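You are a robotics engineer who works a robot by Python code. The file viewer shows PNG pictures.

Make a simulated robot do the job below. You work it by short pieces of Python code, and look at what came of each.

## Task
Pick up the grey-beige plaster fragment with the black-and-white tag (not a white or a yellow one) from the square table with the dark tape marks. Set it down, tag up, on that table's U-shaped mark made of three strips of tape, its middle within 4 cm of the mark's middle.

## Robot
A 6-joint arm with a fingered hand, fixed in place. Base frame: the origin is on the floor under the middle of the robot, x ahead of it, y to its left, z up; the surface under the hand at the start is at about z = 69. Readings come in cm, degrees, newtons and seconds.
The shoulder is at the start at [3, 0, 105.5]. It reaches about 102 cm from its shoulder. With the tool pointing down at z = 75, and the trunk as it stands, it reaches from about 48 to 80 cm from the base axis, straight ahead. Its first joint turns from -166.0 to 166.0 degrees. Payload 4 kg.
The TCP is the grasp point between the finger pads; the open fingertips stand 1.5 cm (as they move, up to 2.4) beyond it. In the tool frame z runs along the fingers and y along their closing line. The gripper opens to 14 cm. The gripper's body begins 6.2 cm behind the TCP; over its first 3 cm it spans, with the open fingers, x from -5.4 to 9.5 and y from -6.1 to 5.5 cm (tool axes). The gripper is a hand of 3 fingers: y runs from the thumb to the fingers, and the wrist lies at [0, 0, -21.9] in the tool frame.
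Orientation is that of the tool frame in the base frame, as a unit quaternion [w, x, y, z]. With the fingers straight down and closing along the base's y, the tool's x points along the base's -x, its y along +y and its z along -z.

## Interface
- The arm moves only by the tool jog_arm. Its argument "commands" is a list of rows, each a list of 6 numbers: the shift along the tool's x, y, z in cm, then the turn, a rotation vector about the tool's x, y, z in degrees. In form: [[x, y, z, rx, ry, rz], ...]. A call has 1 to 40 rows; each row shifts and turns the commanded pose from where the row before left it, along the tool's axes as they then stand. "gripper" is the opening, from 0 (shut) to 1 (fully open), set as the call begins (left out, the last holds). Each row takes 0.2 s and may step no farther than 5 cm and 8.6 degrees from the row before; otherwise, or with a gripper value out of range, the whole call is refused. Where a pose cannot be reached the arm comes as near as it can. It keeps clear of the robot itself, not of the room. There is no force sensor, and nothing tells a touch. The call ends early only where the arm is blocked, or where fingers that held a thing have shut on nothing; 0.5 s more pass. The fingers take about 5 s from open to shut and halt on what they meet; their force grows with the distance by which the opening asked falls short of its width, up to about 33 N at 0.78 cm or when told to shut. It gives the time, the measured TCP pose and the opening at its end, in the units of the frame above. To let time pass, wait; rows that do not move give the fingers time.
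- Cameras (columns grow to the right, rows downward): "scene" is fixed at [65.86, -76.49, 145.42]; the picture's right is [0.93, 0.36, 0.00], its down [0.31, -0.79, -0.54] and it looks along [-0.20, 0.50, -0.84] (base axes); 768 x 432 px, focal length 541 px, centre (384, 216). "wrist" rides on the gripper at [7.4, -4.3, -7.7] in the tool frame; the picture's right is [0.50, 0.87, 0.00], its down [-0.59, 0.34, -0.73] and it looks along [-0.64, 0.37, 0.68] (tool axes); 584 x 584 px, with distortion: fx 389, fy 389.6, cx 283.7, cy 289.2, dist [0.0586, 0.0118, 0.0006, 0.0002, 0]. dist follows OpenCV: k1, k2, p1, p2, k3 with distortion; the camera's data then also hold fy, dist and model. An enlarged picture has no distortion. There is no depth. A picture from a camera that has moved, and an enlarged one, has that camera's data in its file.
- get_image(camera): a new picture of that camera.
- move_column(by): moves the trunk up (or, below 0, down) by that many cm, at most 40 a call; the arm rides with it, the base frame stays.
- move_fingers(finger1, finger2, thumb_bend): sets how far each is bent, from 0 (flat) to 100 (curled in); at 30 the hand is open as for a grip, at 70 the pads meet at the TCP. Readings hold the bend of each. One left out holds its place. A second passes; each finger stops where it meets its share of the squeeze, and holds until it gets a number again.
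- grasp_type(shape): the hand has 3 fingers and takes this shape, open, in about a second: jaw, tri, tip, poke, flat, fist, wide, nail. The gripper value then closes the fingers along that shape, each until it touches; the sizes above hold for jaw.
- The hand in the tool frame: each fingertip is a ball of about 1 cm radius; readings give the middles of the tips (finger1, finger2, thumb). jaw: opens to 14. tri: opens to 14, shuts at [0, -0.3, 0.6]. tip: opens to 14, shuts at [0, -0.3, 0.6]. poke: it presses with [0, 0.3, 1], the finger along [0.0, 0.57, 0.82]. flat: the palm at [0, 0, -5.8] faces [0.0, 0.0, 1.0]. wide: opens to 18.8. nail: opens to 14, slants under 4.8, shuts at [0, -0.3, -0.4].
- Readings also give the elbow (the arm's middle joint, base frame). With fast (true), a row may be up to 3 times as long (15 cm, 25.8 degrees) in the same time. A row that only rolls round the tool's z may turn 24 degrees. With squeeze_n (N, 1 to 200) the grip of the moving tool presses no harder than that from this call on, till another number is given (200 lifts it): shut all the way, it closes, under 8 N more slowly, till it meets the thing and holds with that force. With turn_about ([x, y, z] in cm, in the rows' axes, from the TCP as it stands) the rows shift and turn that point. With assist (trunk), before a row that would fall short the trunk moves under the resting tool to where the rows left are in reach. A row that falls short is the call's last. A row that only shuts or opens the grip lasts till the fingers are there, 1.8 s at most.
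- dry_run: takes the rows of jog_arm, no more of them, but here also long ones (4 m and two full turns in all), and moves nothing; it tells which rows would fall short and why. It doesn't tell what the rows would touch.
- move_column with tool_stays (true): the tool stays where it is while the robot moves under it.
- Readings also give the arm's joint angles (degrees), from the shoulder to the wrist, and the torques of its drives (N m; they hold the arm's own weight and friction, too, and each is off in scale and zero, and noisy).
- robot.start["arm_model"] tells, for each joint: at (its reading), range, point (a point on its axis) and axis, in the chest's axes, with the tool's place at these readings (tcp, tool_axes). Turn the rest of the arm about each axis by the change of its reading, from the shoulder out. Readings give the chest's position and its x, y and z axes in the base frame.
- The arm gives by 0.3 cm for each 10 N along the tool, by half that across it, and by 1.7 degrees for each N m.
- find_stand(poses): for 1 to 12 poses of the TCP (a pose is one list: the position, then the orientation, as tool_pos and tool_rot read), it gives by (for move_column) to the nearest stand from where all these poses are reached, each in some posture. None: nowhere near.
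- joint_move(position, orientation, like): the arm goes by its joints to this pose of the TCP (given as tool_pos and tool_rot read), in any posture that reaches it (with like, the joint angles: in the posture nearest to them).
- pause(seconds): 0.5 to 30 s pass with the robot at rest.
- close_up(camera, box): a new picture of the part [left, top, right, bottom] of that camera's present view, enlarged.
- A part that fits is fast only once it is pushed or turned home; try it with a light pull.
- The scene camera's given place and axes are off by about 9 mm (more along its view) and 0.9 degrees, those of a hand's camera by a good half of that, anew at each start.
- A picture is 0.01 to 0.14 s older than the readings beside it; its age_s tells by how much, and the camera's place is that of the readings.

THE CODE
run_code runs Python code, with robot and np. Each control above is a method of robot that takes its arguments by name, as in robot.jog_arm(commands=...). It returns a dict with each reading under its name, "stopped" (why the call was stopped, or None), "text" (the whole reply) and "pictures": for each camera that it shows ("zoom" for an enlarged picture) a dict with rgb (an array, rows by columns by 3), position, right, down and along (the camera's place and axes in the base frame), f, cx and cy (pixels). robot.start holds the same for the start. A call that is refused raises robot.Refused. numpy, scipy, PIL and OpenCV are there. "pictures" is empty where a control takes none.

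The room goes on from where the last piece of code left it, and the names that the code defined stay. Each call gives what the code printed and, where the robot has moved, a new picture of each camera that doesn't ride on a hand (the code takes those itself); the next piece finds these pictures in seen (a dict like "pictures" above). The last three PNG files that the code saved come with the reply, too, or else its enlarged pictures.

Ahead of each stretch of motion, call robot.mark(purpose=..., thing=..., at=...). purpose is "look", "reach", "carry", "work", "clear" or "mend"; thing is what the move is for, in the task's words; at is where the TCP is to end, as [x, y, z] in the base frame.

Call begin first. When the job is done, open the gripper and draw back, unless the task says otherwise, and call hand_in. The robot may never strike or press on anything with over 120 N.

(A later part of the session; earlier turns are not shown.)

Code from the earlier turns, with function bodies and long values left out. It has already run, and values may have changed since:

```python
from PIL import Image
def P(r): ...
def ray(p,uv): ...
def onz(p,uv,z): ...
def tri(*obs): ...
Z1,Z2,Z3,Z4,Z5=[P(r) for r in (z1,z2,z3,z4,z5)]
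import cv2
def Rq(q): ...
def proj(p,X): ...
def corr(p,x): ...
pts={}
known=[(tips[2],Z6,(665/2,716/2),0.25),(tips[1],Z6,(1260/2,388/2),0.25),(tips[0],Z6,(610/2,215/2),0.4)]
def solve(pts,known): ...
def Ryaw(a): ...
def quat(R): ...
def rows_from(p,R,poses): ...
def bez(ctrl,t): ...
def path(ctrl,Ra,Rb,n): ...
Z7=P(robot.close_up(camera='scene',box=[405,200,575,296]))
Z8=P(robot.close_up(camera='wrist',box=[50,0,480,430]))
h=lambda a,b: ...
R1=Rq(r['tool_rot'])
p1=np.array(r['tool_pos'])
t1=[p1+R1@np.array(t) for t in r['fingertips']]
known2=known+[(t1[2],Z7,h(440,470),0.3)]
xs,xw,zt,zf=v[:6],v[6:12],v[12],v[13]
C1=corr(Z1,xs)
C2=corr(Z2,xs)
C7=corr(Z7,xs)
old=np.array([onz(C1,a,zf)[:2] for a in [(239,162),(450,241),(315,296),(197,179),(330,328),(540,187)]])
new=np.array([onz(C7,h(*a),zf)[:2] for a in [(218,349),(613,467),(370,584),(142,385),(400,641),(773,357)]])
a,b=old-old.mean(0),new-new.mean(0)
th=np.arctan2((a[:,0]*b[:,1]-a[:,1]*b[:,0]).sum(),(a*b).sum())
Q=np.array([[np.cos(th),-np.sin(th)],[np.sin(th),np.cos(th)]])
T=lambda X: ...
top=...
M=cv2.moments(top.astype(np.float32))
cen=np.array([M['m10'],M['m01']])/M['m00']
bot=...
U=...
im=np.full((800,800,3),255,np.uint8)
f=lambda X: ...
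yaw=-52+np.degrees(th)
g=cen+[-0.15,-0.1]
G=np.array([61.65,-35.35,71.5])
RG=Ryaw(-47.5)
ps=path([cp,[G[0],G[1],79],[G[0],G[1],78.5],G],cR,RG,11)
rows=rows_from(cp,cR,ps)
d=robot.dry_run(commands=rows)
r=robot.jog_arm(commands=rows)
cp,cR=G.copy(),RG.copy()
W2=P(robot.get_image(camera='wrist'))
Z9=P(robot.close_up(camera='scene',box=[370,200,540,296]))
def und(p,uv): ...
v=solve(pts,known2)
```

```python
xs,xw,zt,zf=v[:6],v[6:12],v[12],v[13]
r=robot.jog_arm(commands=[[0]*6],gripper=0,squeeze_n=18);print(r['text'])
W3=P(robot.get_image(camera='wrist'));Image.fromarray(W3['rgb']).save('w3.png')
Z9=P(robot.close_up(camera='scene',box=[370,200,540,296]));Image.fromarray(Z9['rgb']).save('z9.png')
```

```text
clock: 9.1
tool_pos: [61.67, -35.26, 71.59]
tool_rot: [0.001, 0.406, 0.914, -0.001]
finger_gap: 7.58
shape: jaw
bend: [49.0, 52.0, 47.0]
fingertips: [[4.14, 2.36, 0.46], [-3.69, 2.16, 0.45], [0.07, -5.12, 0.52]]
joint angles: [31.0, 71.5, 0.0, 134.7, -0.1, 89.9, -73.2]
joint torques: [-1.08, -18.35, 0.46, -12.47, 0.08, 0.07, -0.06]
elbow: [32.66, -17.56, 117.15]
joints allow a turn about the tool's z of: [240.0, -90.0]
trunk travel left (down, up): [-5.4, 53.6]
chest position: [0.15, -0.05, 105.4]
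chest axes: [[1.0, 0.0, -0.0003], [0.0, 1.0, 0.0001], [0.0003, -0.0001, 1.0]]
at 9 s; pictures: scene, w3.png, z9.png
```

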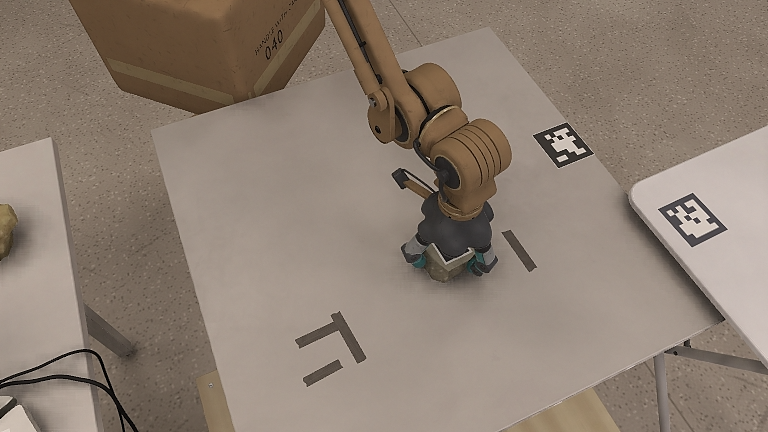

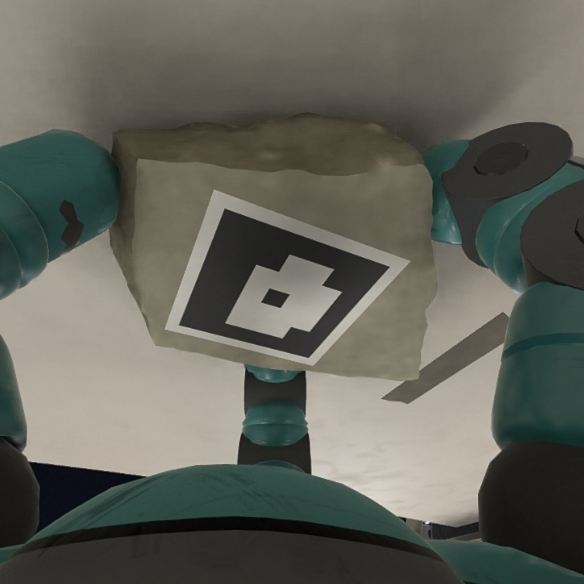

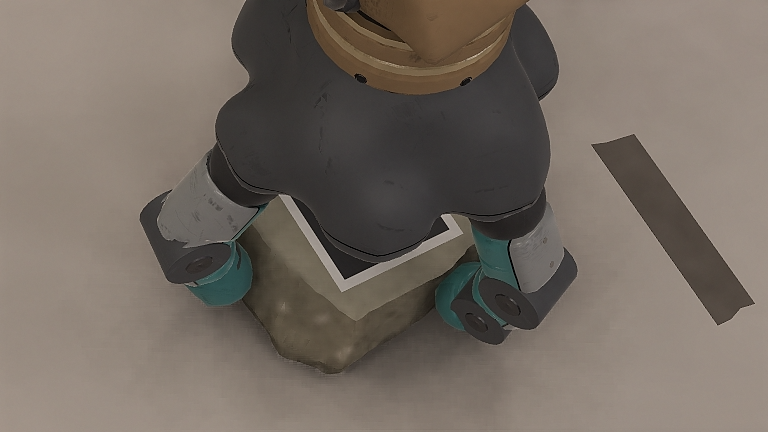

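```python
C2=corr(Z2,xs)
U=np.array([onz(C2,a,zt) for a in [(232,172),(250,211),(386,66),(426,47),(542,251),(503,275),(419,255),(442,291),(267,337),(283,377),(401,94),(422,130)]])
rect=cv2.minAreaRect(U[:,:2].astype(np.float32));print(rect,U.mean(0))
Um=(np.array(rect[0])+U.mean(0)[:2])/2;print(Um)
D=np.array([Um[0]-0.25,Um[1]+0.05,71.5])
above=D+[0,0,3.0]
ps=path([cp,cp+[0,0,9],D+[0,0,9],above],cR,cR,16)
rows=rows_from(cp,cR,ps)
d=robot.dry_run(commands=rows);assert 'every row is in reach' in d['text'],d['text']
robot.mark(purpose='carry',thing='grey-beige plaster fragment, to the U-shaped tape mark',at=D.tolist())
r=robot.jog_arm(commands=rows);print(r['text'])
cp=above.copy()
W4=P(robot.get_image(camera='wrist'));Image.fromarray(W4['rgb']).save('w4.png')
Z9=P(robot.close_up(camera='scene',box=[245,295,415,391]));Image.fromarray(Z9['rgb']).save('z9.png')
```

```text
((49.87648391723633, -56.01835250854492), (9.003769874572754, 8.215860366821289), 51.17356491088867) [ 50.41 -55.58  69.14]
[ 50.14 -55.8 ]
clock: 10.5
tool_pos: [59.23, -39.07, 76.95]
tool_rot: [0.0, 0.401, 0.916, 0.001]
finger_gap: 5.19
shape: jaw
bend: [59.0, 60.0, 54.0]
fingertips: [[2.72, 1.71, 0.42], [-2.6, 1.47, 0.48], [-0.01, -3.66, 0.47]]
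joint angles: [34.8, 65.1, 0.0, 130.7, 0.1, 90.0, -77.5]
joint torques: [-1.19, -18.1, 0.25, -12.97, -0.02, -0.1, -0.04]
elbow: [30.36, -19.01, 120.68]
joints allow a turn about the tool's z of: [250.0, -90.0]
trunk travel left (down, up): [-5.4, 53.6]
chest position: [0.13, -0.07, 105.4]
chest axes: [[1.0, 0.0001, -0.0002], [-0.0001, 1.0, 0.0003], [0.0002, -0.0003, 1.0]]
stopped in row 6: the held thing left the tool; the commanded pose is now the measured one
at 11 s; pictures: scene, w4.png, z9.png
```

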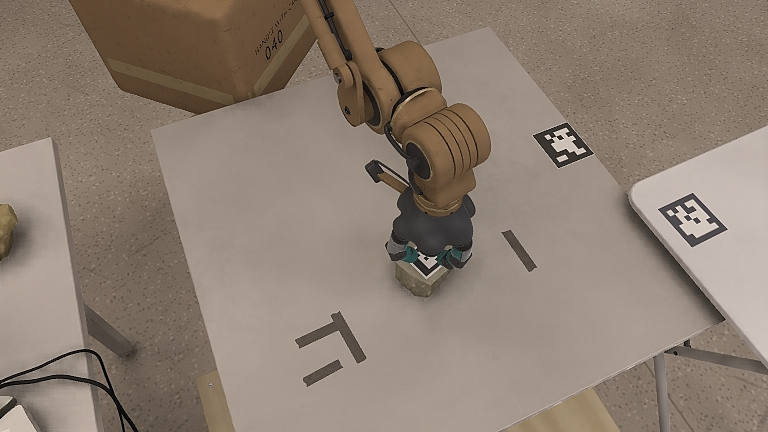

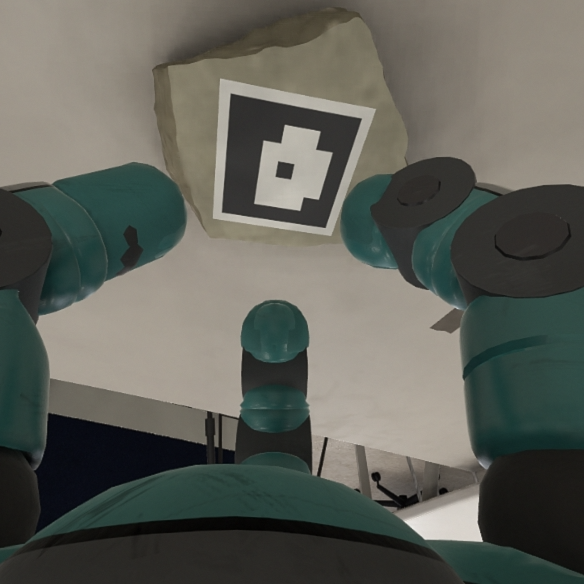

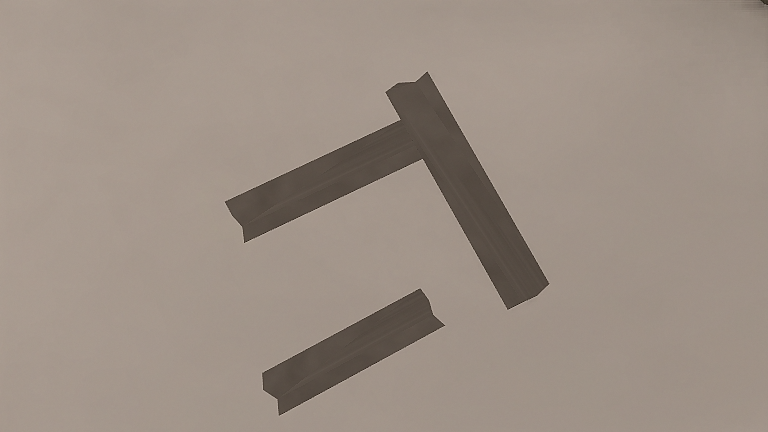

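```python
g=robot.get_image(camera='wrist');print(g['text'])
W5=P(g);Image.fromarray(W5['rgb']).resize((1168,1168),Image.LANCZOS).save('w5.png')
Z10=P(robot.close_up(camera='scene',box=[365,235,485,305]));Image.fromarray(Z10['rgb']).resize((1536,864),Image.LANCZOS).save('z10.png')
Image.fromarray(W4['rgb'][0:292,130:430]).resize((1200,1168),Image.LANCZOS).save('w4z.png')
```

```text
taken
at 12 s; pictures: w5.png, z10.png, w4z.png
```

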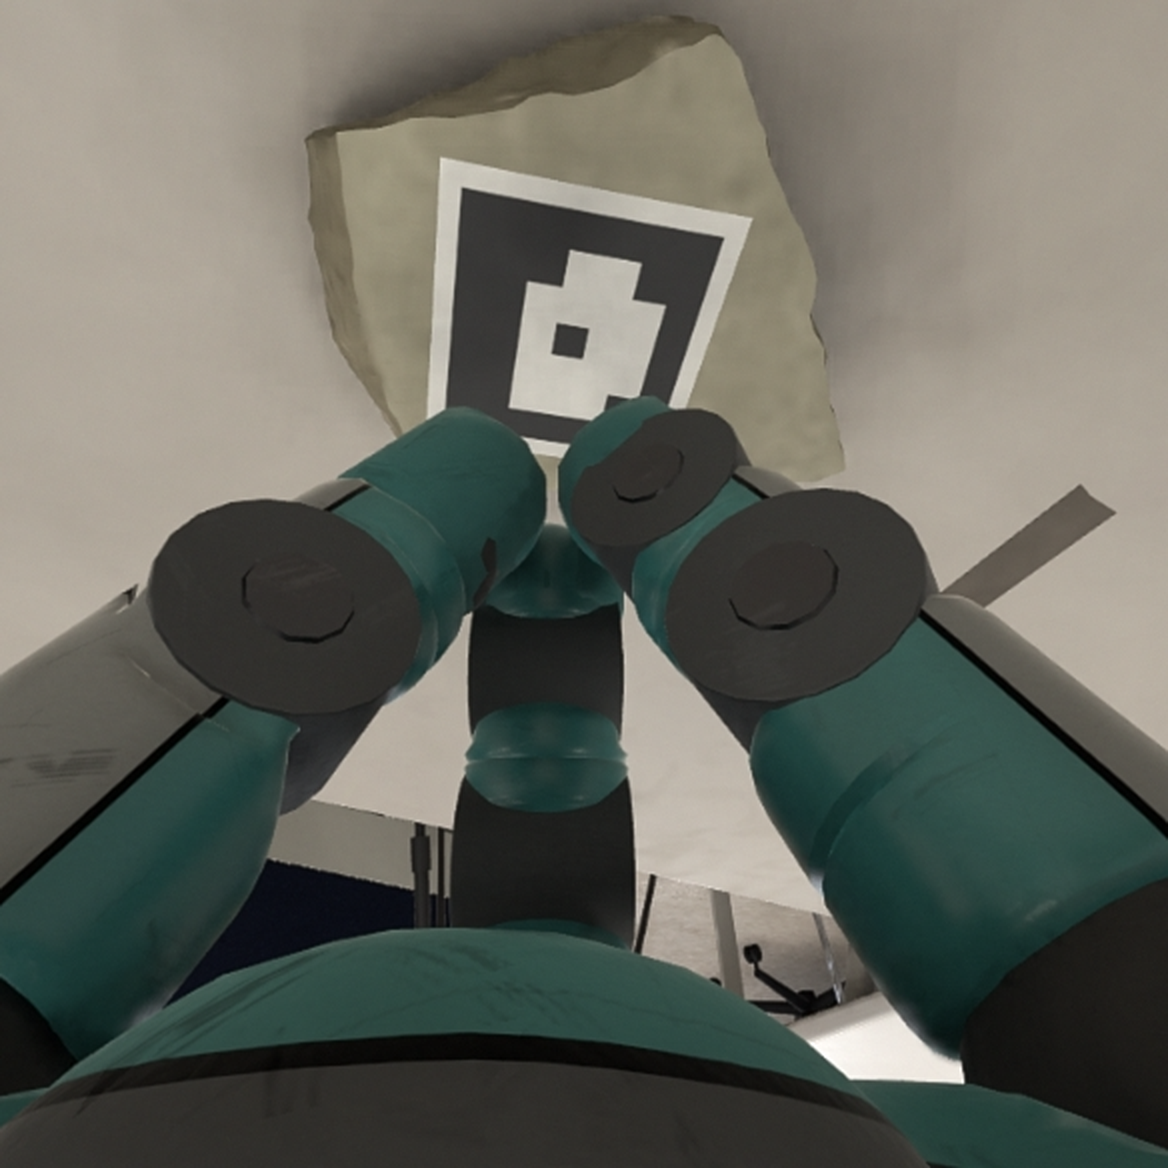

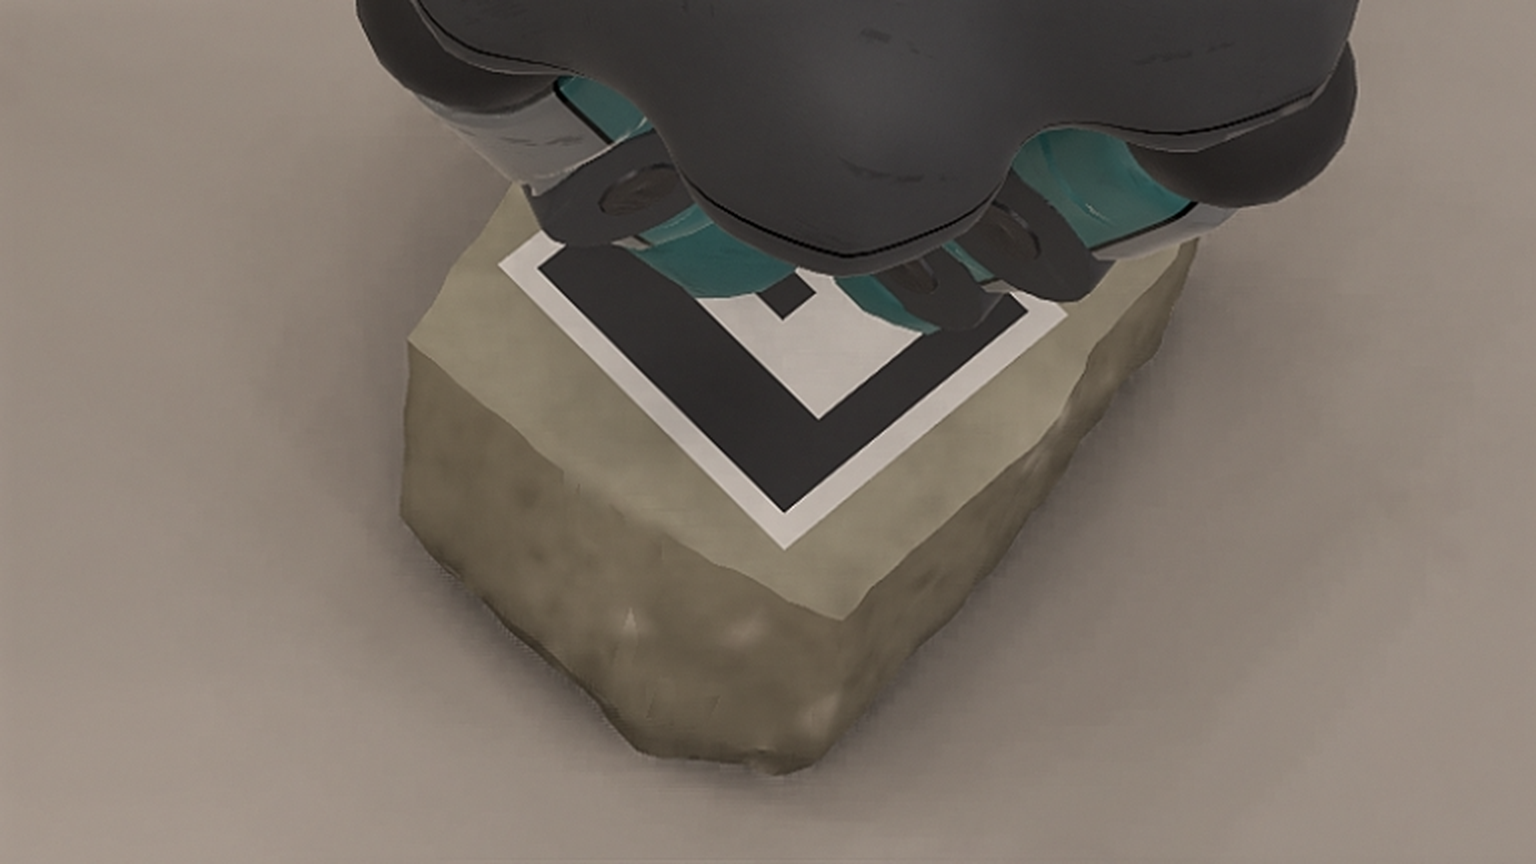

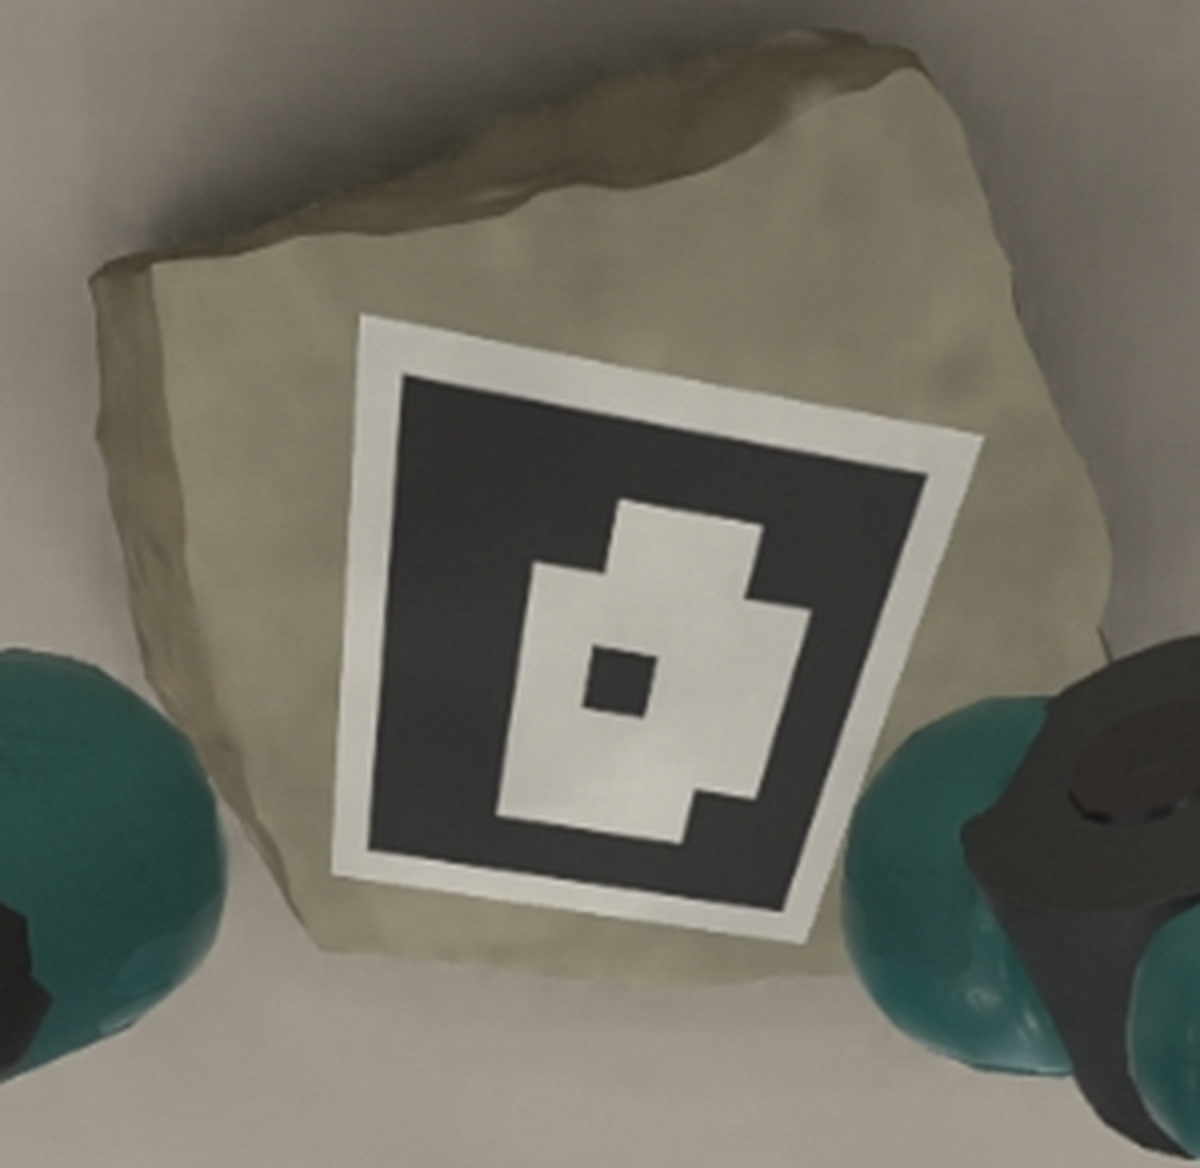

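```python
def fit2(a,b):
    am,bm=a.mean(0),b.mean(0);A,B=a-am,b-bm
    th=np.arctan2((A[:,0]*B[:,1]-A[:,1]*B[:,0]).sum(),(A*B).sum());Q=np.array([[np.cos(th),-np.sin(th)],[np.sin(th),np.cos(th)]])
    return Q,bm-Q@am,np.degrees(th),np.abs(A@Q.T-B).max()
C1,C7,C10=[corr(z,xs) for z in (Z1,Z7,Z10)];C3,CW2,CW4,CW5=[corr(z,xw) for z in (Z3,W2,W4,W5)]
q4=lambda a,b:und(W4,(130+a/4,b/4))
tag0=np.array([onz(C1,a,zf)[:2] for a in [(239,162),(371,111),(450,241),(315,296)]])
tag1=np.array([onz(CW2,und(W2,a),zf)[:2] for a in [(215.5,190.5),(410,261),(312.5,364.5),(165,328.5)]])
tag2=np.array([onz(CW4,q4(*a),zf)[:2] for a in [(361,314),(985,437),(805,943),(331,874)]])
tag2s=np.array([onz(C10,h(*a),zf)[:2] for a in [(498,264),(1068,315),(785,550)]])
print(tag0,tag1,tag2,tag2s,sep='\n')
F0=fit2(tag2,tag0);F1=fit2(tag2,tag1);F2=(np.eye(2),np.zeros(2));F2s=fit2(tag2[[0,2,3]],tag2s)
F1s=fit2(tag2[[0,2,3]],np.array([onz(C7,h(*a),zf)[:2] for a in [(218,349),(613,467),(370,584)]]))
print(F0[2:],F1[2:],F2s[2:])
def tonow(p,F):
    Q=np.eye(3);Q[:2,:2]=F[0];t=np.r_[F[1],0];q=dict(p)
    q['position']=Q.T@(p['position']-t)
    for k in ('right','down','along'): q[k]=Q.T@p[k]
    return q
N1,N3,N7,NW2,N10,NW5=tonow(C1,F0),tonow(C3,F0),tonow(C7,F1s),tonow(CW2,F1),tonow(C10,F2s),CW5
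print('spot',tri((N1,(250,305)),(N7,h(253,611)),(N10,h(631,621))))
print('Abot',tri((N1,(177,245)),(N7,h(114,510)),(N10,h(401,515)),(NW2,und(W2,(113,134))),(NW5,und(W5,h(306,140)))))
print('D1bot',tri((N1,(240,358)),(N7,h(245,708)),(N10,h(640,750))))
sil=[(N1,[(197,179),(245,137),(283,104),(292,88),(305,74),(330,80),(410,113),(440,135),(500,165),(540,187),(530,207),(490,260),(430,308),(350,360),(310,380),(285,380),(240,358),(228,335),(187,270),(177,245),(185,210)]),
(N10,[h(*a) for a in [(408,342),(450,270),(515,185),(560,0),(1200,0),(1200,240),(1158,352),(1120,390),(1040,510),(980,580),(900,665),(815,767),(775,775),(640,750),(590,690),(500,615),(430,560),(401,515)]]),
(NW2,[und(W2,a) for a in [(113,132),(160,130),(200,122),(250,126),(305,113),(390,125),(425,160),(432,180),(432,250),(436,292),(425,315),(417,378),(350,377),(250,365),(155,345),(130,295),(111,245),(106,180)]]),
(NW5,[und(W5,h(*a)) for a in [(306,138),(400,110),(480,80),(570,35),(670,15),(715,25),(742,60),(770,160),(817,280),(815,320),(828,355),(845,468),(820,480),(600,493),(420,473),(385,410),(335,340),(310,225)]]),
(N3,[(-400,60),(0,70),(45,59),(130,92),(230,150),(320,202),(345,228),(352,260),(345,310),(320,370),(300,420),(272,445),(219,510),(190,505),(100,450),(0,392),(-400,300)])]
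top=np.array([onz(N1,a,zf)[:2] for a in [(197,179),(245,137),(283,104),(305,74),(360,95),(410,113),(440,135),(500,165),(540,187),(528,208),(470,251),(420,288),(330,328),(290,296),(240,242)]])
M=cv2.moments(top.astype(np.float32));cen=np.array([M['m10'],M['m01']])/M['m00'];print('centroid',cen)
S=60
f=lambda X:tuple(int(x) for x in (450+(X[0]-cen[0])*S,450-(X[1]-cen[1])*S))
im=np.full((900,900,3),255,np.uint8)
for z,col in [(69.4,(0,0,255)),(70.4,(0,170,0)),(71.1,(255,140,0))]:
    m=np.ones((900,900),np.uint8)
    for p,s_ in sil:
        k=np.zeros((900,900),np.uint8);cv2.fillPoly(k,[np.array([f(onz(p,a,z)) for a in s_])],1);m&=k
    cv2.drawContours(im,cv2.findContours(m,cv2.RETR_EXTERNAL,cv2.CHAIN_APPROX_NONE)[0],-1,col,1)
cv2.polylines(im,[np.array([f(x) for x in top])],True,(0,0,0),2);cv2.circle(im,f(cen),4,(0,0,255),-1)
base_im=im.copy()
for t in [[4.14, 2.36, 0.46], [-3.69, 2.16, 0.45], [0.07, -5.12, 0.52]]:
    X=np.array([61.67,-35.26])+(Rq([0.001,0.406,0.914,-0.001])@np.array(t))[:2];X=F1[0].T@(X-F1[1]);c=F1[0].T@(np.array([61.67,-35.26])-F1[1])
    cv2.circle(im,f(X),S,(255,0,0),1);cv2.line(im,f(X),f(c),(255,0,0),1)
Image.fromarray(im).save('plan.png')
```

```text
[[ 64.5  -34.86]
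 [ 67.89 -31.58]
 [ 71.34 -35.16]
 [ 67.96 -38.47]]
[[ 58.2  -35.47]
 [ 61.37 -31.9 ]
 [ 65.09 -35.25]
 [ 61.95 -38.8 ]]
[[ 55.65 -39.75]
 [ 57.87 -35.53]
 [ 62.33 -37.88]
 [ 60.12 -42.09]]
[[ 55.59 -39.7 ]
 [ 62.22 -37.87]
 [ 60.05 -42.04]]
(np.float64(-18.266183537822208), np.float64(0.0442188144997262)) (np.float64(-13.954897808790966), np.float64(0.020671657455300974)) (np.float64(-0.09227799292592333), np.float64(0.02606542914711607))
spot (array([ 58.69, -43.37,  71.71]), [0.01, 0.01, 0.01])
Abot (array([ 55.42, -42.33,  70.04]), [0.04, 0.01, 0.02, 0.03, 0.03])
D1bot (array([ 59.12, -43.95,  69.46]), [0.03, 0.01, 0.02])
centroid [ 59.24 -38.42]
at 12 s; pictures: plan.png
```

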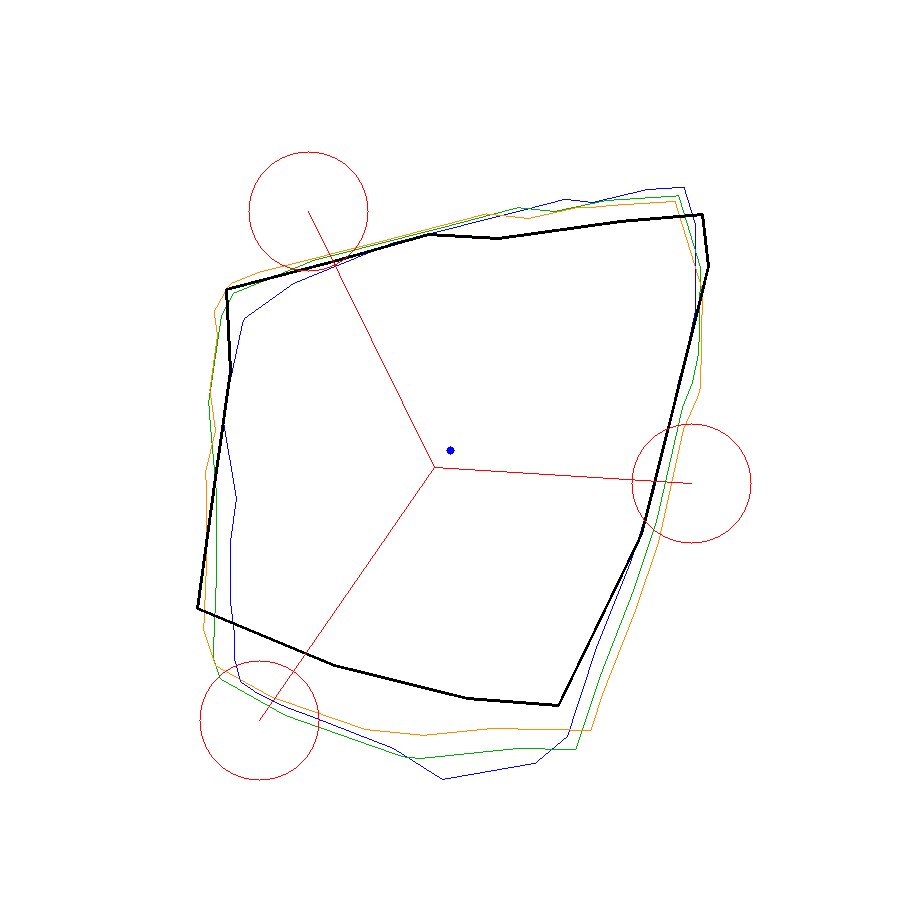

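```python
cp,cR=np.array(r['tool_pos']),Rq(r['tool_rot'])
G=np.array([59.15,-38.7,70.9]);RG=Ryaw(-72)
mid=np.array([G[0],G[1],75.5])
rowsA=rows_from(cp,cR,path([cp,mid],cR,RG,12))
rowsB=rows_from(mid,RG,path([mid,G],RG,RG,7))
d=robot.dry_run(commands=rowsA+rowsB);assert 'every row is in reach' in d['text'],d['text']
robot.mark(purpose='mend',thing='grey-beige plaster fragment that slipped: grip it anew',at=G.tolist())
r=robot.jog_arm(commands=rowsA,gripper=0.82);print(r['clock'],r['tool_pos'],r['finger_gap'],r['fingertips'],r['stopped'])
cp,cR=mid.copy(),RG.copy()
if r['finger_gap']<10.8:
    r=robot.jog_arm(commands=[[0]*6],gripper=0.82);print(r['clock'],r['finger_gap'],r['fingertips'])
W6=P(robot.get_image(camera='wrist'));im=W6['rgb'].copy()
def projd(p,X):
    q=corr(p,xw);d=np.array(X)-q['position'];c=np.array([[d@q['right'],d@q['down'],d@q['along']]])
    K=np.array([[p['f'],0,p['cx']],[0,p['fy'],p['cy']],[0,0,1]])
    return cv2.projectPoints(c,np.zeros(3),np.zeros(3),K,np.array(p['dist']))[0][0,0]
for X in tag2: cv2.circle(im,tuple(int(x) for x in projd(W6,np.r_[X,zf])),3,(255,0,0),-1)
Image.fromarray(im).save('w6.png')
```

```text
14.8 [59.11, -38.75, 75.51] 11.62 [[5.76, 3.38, 0.63], [-5.85, 3.32, 0.44], [-0.04, -6.72, 0.6]] None
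at 15 s; pictures: scene, w6.png
```

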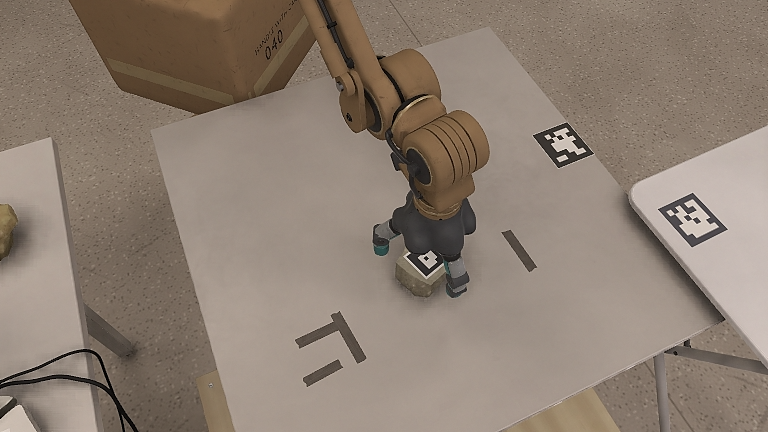

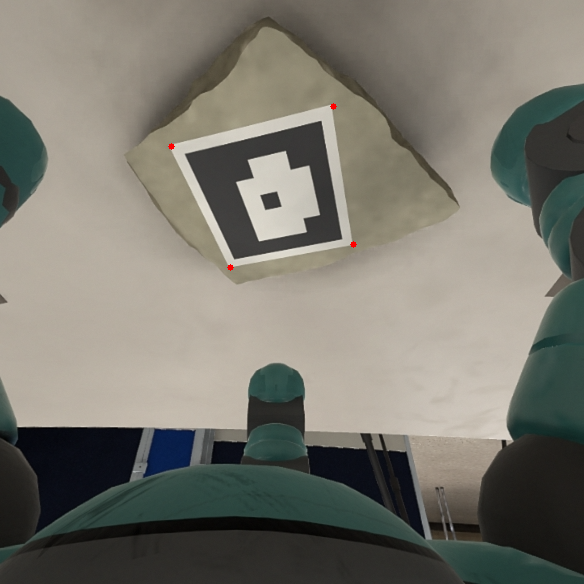

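```python
r=robot.jog_arm(commands=rowsB);print(r['clock'],r['tool_pos'],r['finger_gap'],r['fingertips'],r['stopped'])
cp=G.copy()
assert r['stopped'] is None
r=robot.jog_arm(commands=[[0]*6],gripper=0,squeeze_n=30);print(r['text'])
rg=r
W7=P(robot.get_image(camera='wrist'));im=W7['rgb'].copy()
for X in tag2: cv2.circle(im,tuple(int(x) for x in projd(W7,np.r_[X,zf])),2,(255,0,0),-1)
Image.fromarray(im).save('w7.png')
Z9=P(robot.close_up(camera='scene',box=[345,220,515,316]));Image.fromarray(Z9['rgb']).save('z9.png')
```

```text
16.5 [59.17, -38.73, 70.81] 11.62 [[5.76, 3.38, 0.63], [-5.85, 3.32, 0.44], [-0.04, -6.72, 0.6]] None
clock: 19.6
tool_pos: [59.03, -38.74, 70.87]
tool_rot: [-0.001, 0.586, 0.811, -0.001]
finger_gap: 7.45
shape: jaw
bend: [49.0, 50.0, 48.0]
fingertips: [[4.3, 2.44, 0.45], [-4.08, 2.3, 0.46], [-0.06, -4.73, 0.51]]
joint angles: [34.6, 71.9, 0.0, 135.4, -0.1, 90.0, -52.9]
joint torques: [-0.17, -18.46, 0.39, -13.74, 0.05, 0.07, 0.0]
elbow: [31.51, -19.5, 116.75]
joints allow a turn about the tool's z of: [220.0, -120.0]
trunk travel left (down, up): [-5.4, 53.6]
chest position: [0.17, -0.06, 105.39]
chest axes: [[1.0, 0.0, -0.0005], [0.0, 1.0, 0.0002], [0.0005, -0.0002, 1.0]]
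at 20 s; pictures: scene, w7.png, z9.png
```

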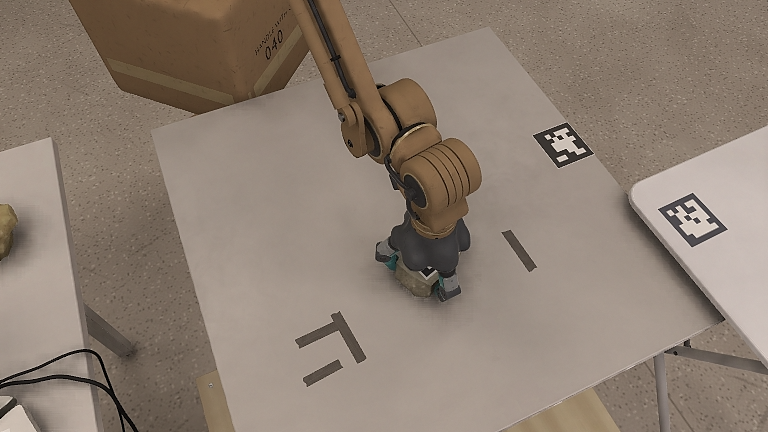

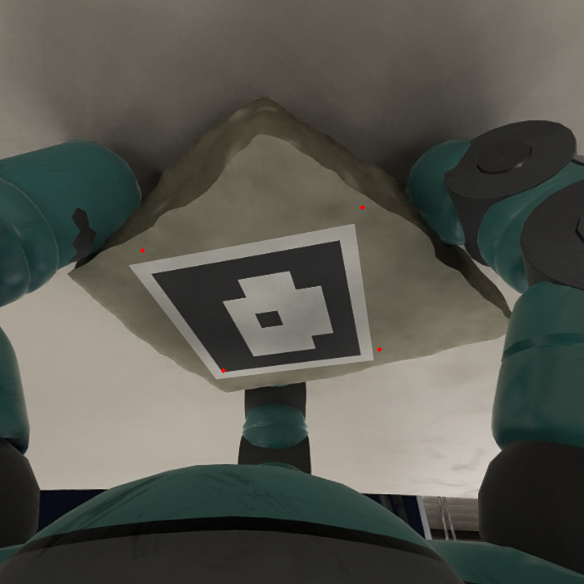

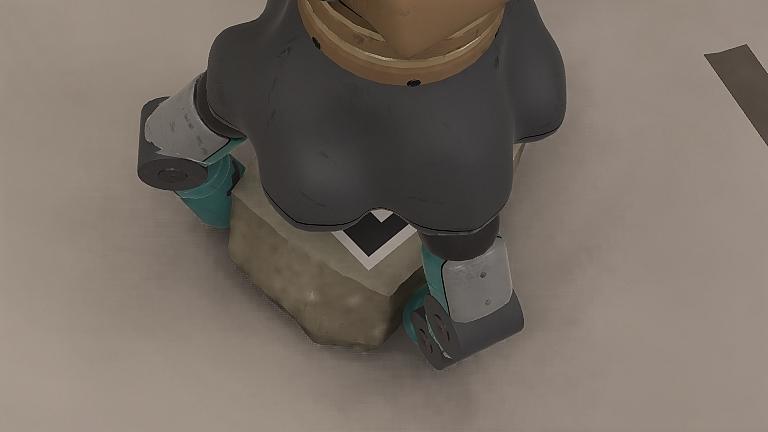

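```python
def slip(Wa,Wb):
    a,b=[cv2.cvtColor(x['rgb'],cv2.COLOR_RGB2GRAY) for x in (Wa,Wb)]
    p=np.array([[151,273],[341,239],[361,354],[223,370]],np.float32).reshape(-1,1,2)
    q,st,e=cv2.calcOpticalFlowPyrLK(a,b,p,None,winSize=(31,31),maxLevel=4)
    return (q-p).reshape(-1,2)
D=np.array([50.3,-55.6,70.9]);up=G+[0,0,2.5];above=D+[0,0,1.8]
rows1=rows_from(cp,cR,path([cp,up],cR,cR,6))
rows2=rows_from(up,cR,path([up,up+[-1,-2,1.5],above+[0,0,2.5],above],cR,cR,16))
d=robot.dry_run(commands=rows1+rows2);assert 'every row is in reach' in d['text'],d['text']
robot.mark(purpose='carry',thing='grey-beige plaster fragment, to the U-shaped tape mark',at=D.tolist())
r=robot.jog_arm(commands=rows1);print(r['clock'],r['tool_pos'],r['finger_gap'],r['fingertips'],r['stopped']);cp=up.copy()
W8=P(robot.get_image(camera='wrist'));sl=slip(W7,W8);print(sl)
if r['stopped'] is None and np.abs(sl).max()<14:
    r=robot.jog_arm(commands=rows2);print(r['text']);cp=above.copy()
    W8=P(robot.get_image(camera='wrist'));print(slip(W7,W8))
Image.fromarray(W8['rgb']).save('w8.png')
Z9=P(robot.close_up(camera='scene',box=[245,295,415,391]));Image.fromarray(Z9['rgb']).save('z9.png')
```

```text
21.3 [59.1, -38.78, 73.36] 7.44 [[4.3, 2.44, 0.45], [-4.08, 2.3, 0.46], [-0.06, -4.73, 0.51]] None
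[[-0.14 -0.29]
 [-0.23 -0.16]
 [-0.24 -0.23]
 [ 0.02 -0.26]]
clock: 25.0
tool_pos: [50.31, -55.74, 72.71]
tool_rot: [-0.001, 0.586, 0.811, -0.001]
finger_gap: 7.44
shape: jaw
bend: [49.0, 50.0, 48.0]
fingertips: [[4.3, 2.44, 0.45], [-4.08, 2.3, 0.46], [-0.06, -4.73, 0.51]]
joint angles: [49.6, 76.7, 0.0, 124.7, -0.1, 90.0, -67.9]
joint torques: [-0.37, -19.96, 0.37, -15.15, -0.03, 0.0, -0.05]
elbow: [26.02, -26.94, 113.47]
joints allow a turn about the tool's z of: [240.0, -100.0]
trunk travel left (down, up): [-5.4, 53.6]
chest position: [0.16, -0.07, 105.39]
chest axes: [[1.0, 0.0, -0.0004], [0.0, 1.0, 0.0003], [0.0004, -0.0003, 1.0]]
[[-0.58 -0.33]
 [-0.32  0.02]
 [-0.21  0.12]
 [-0.33 -0.08]]
at 25 s; pictures: scene, w8.png, z9.png
```

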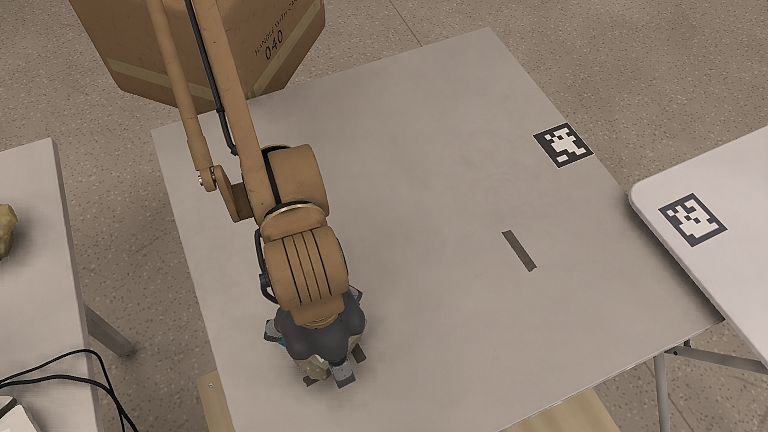

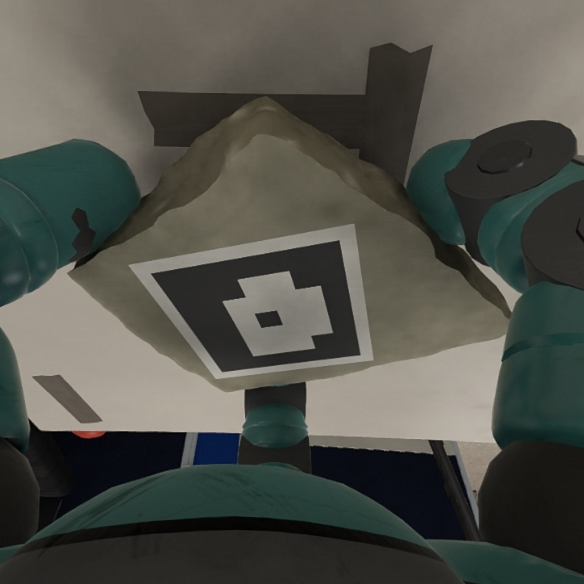

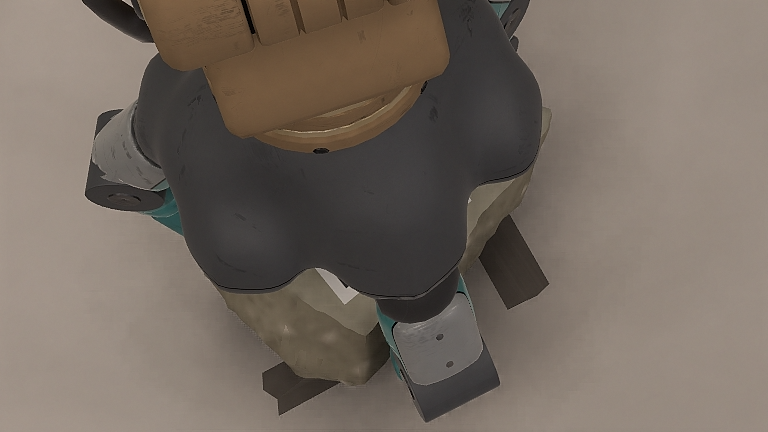

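```python
CW8=corr(W8,xw);print([onz(CW8,und(W8,a),zt) for a in [(138,91),(153,146),(370,48),(433,45)]],U[:4])
D=np.array([50.3,-55.6,70.8]);E=np.array([45.,-47,87])
rows1=rows_from(cp,cR,path([cp,D],cR,cR,6))
rows2=rows_from(D,cR,path([D,D+[0,0,8],D+[0,0,13],E],cR,cR,12))
d=robot.dry_run(commands=rows1+rows2);assert 'every row is in reach' in d['text'],d['text']
r=robot.jog_arm(commands=rows1);print(r['clock'],r['tool_pos'],r['finger_gap'],r['joint torques'],r['stopped']);cp=D.copy()
W9=P(robot.get_image(camera='wrist'));print(slip(W7,W9))
assert r['stopped'] is None
robot.mark(purpose='clear',thing='grey-beige plaster fragment on the U-shaped tape mark',at=E.tolist())
r=robot.jog_arm(commands=[[0]*6],gripper=0.85);print(r['clock'],r['tool_pos'],r['finger_gap'],r['fingertips'],r['stopped'])
W10=P(robot.get_image(camera='wrist'));print(slip(W7,W10))
assert r['finger_gap']>10.5
r=robot.jog_arm(commands=rows2);print(r['text']);cp=E.copy()
W11=P(robot.get_image(camera='wrist'));Image.fromarray(W11['rgb']).save('w11.png')
Z11=P(robot.close_up(camera='scene',box=[270,300,390,400]));Image.fromarray(Z11['rgb']).save('z11.png')
```

```text
[array([ 45.43, -56.38,  69.14]), array([ 46.6 , -57.41,  69.14]), array([ 48.76, -51.06,  69.14]), array([ 49.78, -49.87,  69.14])] [[ 45.34 -56.3   69.14]
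 [ 46.47 -57.27  69.14]
 [ 48.57 -51.09  69.14]
 [ 49.55 -49.98  69.14]]
26.7 [50.23, -55.67, 70.8] 7.44 [-0.32, -20.24, 0.36, -15.06, 0.0, 0.0, -0.04] None
[[-0.63 -0.54]
 [-0.36 -0.34]
 [-0.22  0.15]
 [-0.29  0.03]]
28.4 [50.23, -55.65, 70.78] 11.92 [[6.02, 3.5, 0.49], [-5.92, 3.45, 0.57], [0.02, -6.97, 0.56]] None
[[-0.42 -7.19]
 [-1.63 -7.81]
 [-0.99 -3.36]
 [-0.44 -2.84]]
clock: 31.3
tool_pos: [45.07, -47.07, 87.04]
tool_rot: [-0.001, 0.586, 0.811, -0.001]
finger_gap: 11.93
shape: jaw
bend: [36.0, 36.0, 36.0]
fingertips: [[6.02, 3.5, 0.49], [-5.92, 3.45, 0.57], [0.02, -6.97, 0.56]]
joint angles: [48.3, 47.5, 0.0, 128.8, -0.1, 90.0, -66.5]
joint torques: [0.0, -15.6, 0.32, -13.9, 0.01, 0.08, -0.08]
elbow: [20.8, -20.22, 130.0]
joints allow a turn about the tool's z of: [230.0, -100.0]
trunk travel left (down, up): [-5.4, 53.6]
chest position: [0.15, -0.06, 105.39]
chest axes: [[1.0, 0.0, -0.0003], [0.0, 1.0, 0.0002], [0.0003, -0.0002, 1.0]]
at 31 s; pictures: scene, w11.png, z11.png
```

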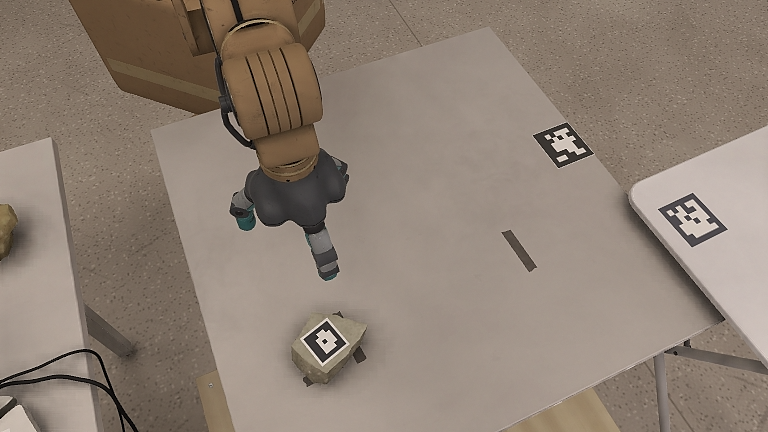

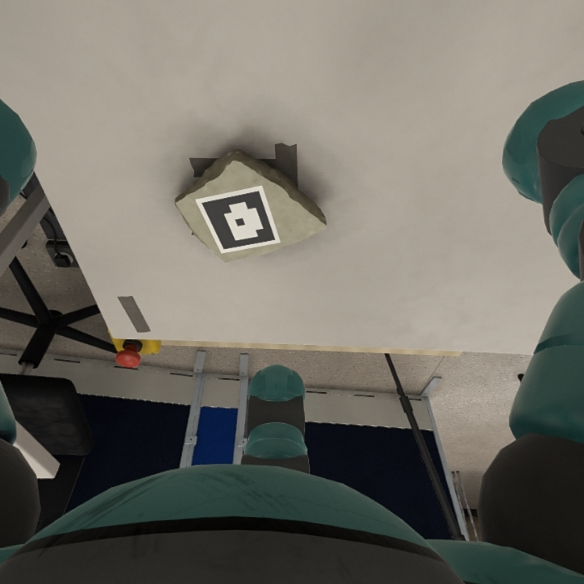

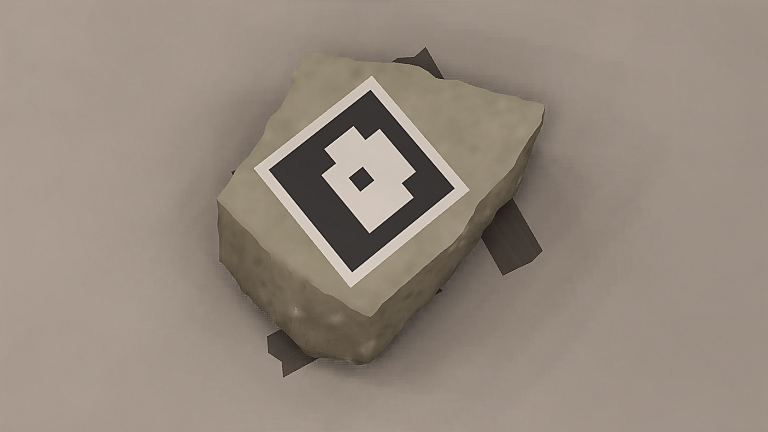

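```python
C11=corr(Z11,xs)
t3=np.array([onz(C11,a,zf)[:2] for a in [(254,168),(371,75),(470,190),(351,288)]])
F=fit2(tag2,t3);c=F[0]@cen+F[1]
print(F[2:],'middle',c,'mark',Um,'distance',np.linalg.norm(c-Um))
```

```text
(np.float64(-0.09128993910244536), np.float64(0.026384716974557687)) middle [ 50.34 -55.42] mark [ 50.14 -55.8 ] distance 0.4287547267090276
at 31 s; pictures: none, as the robot has not moved
```

Request:
hand_in()

```text
Handed in.
```

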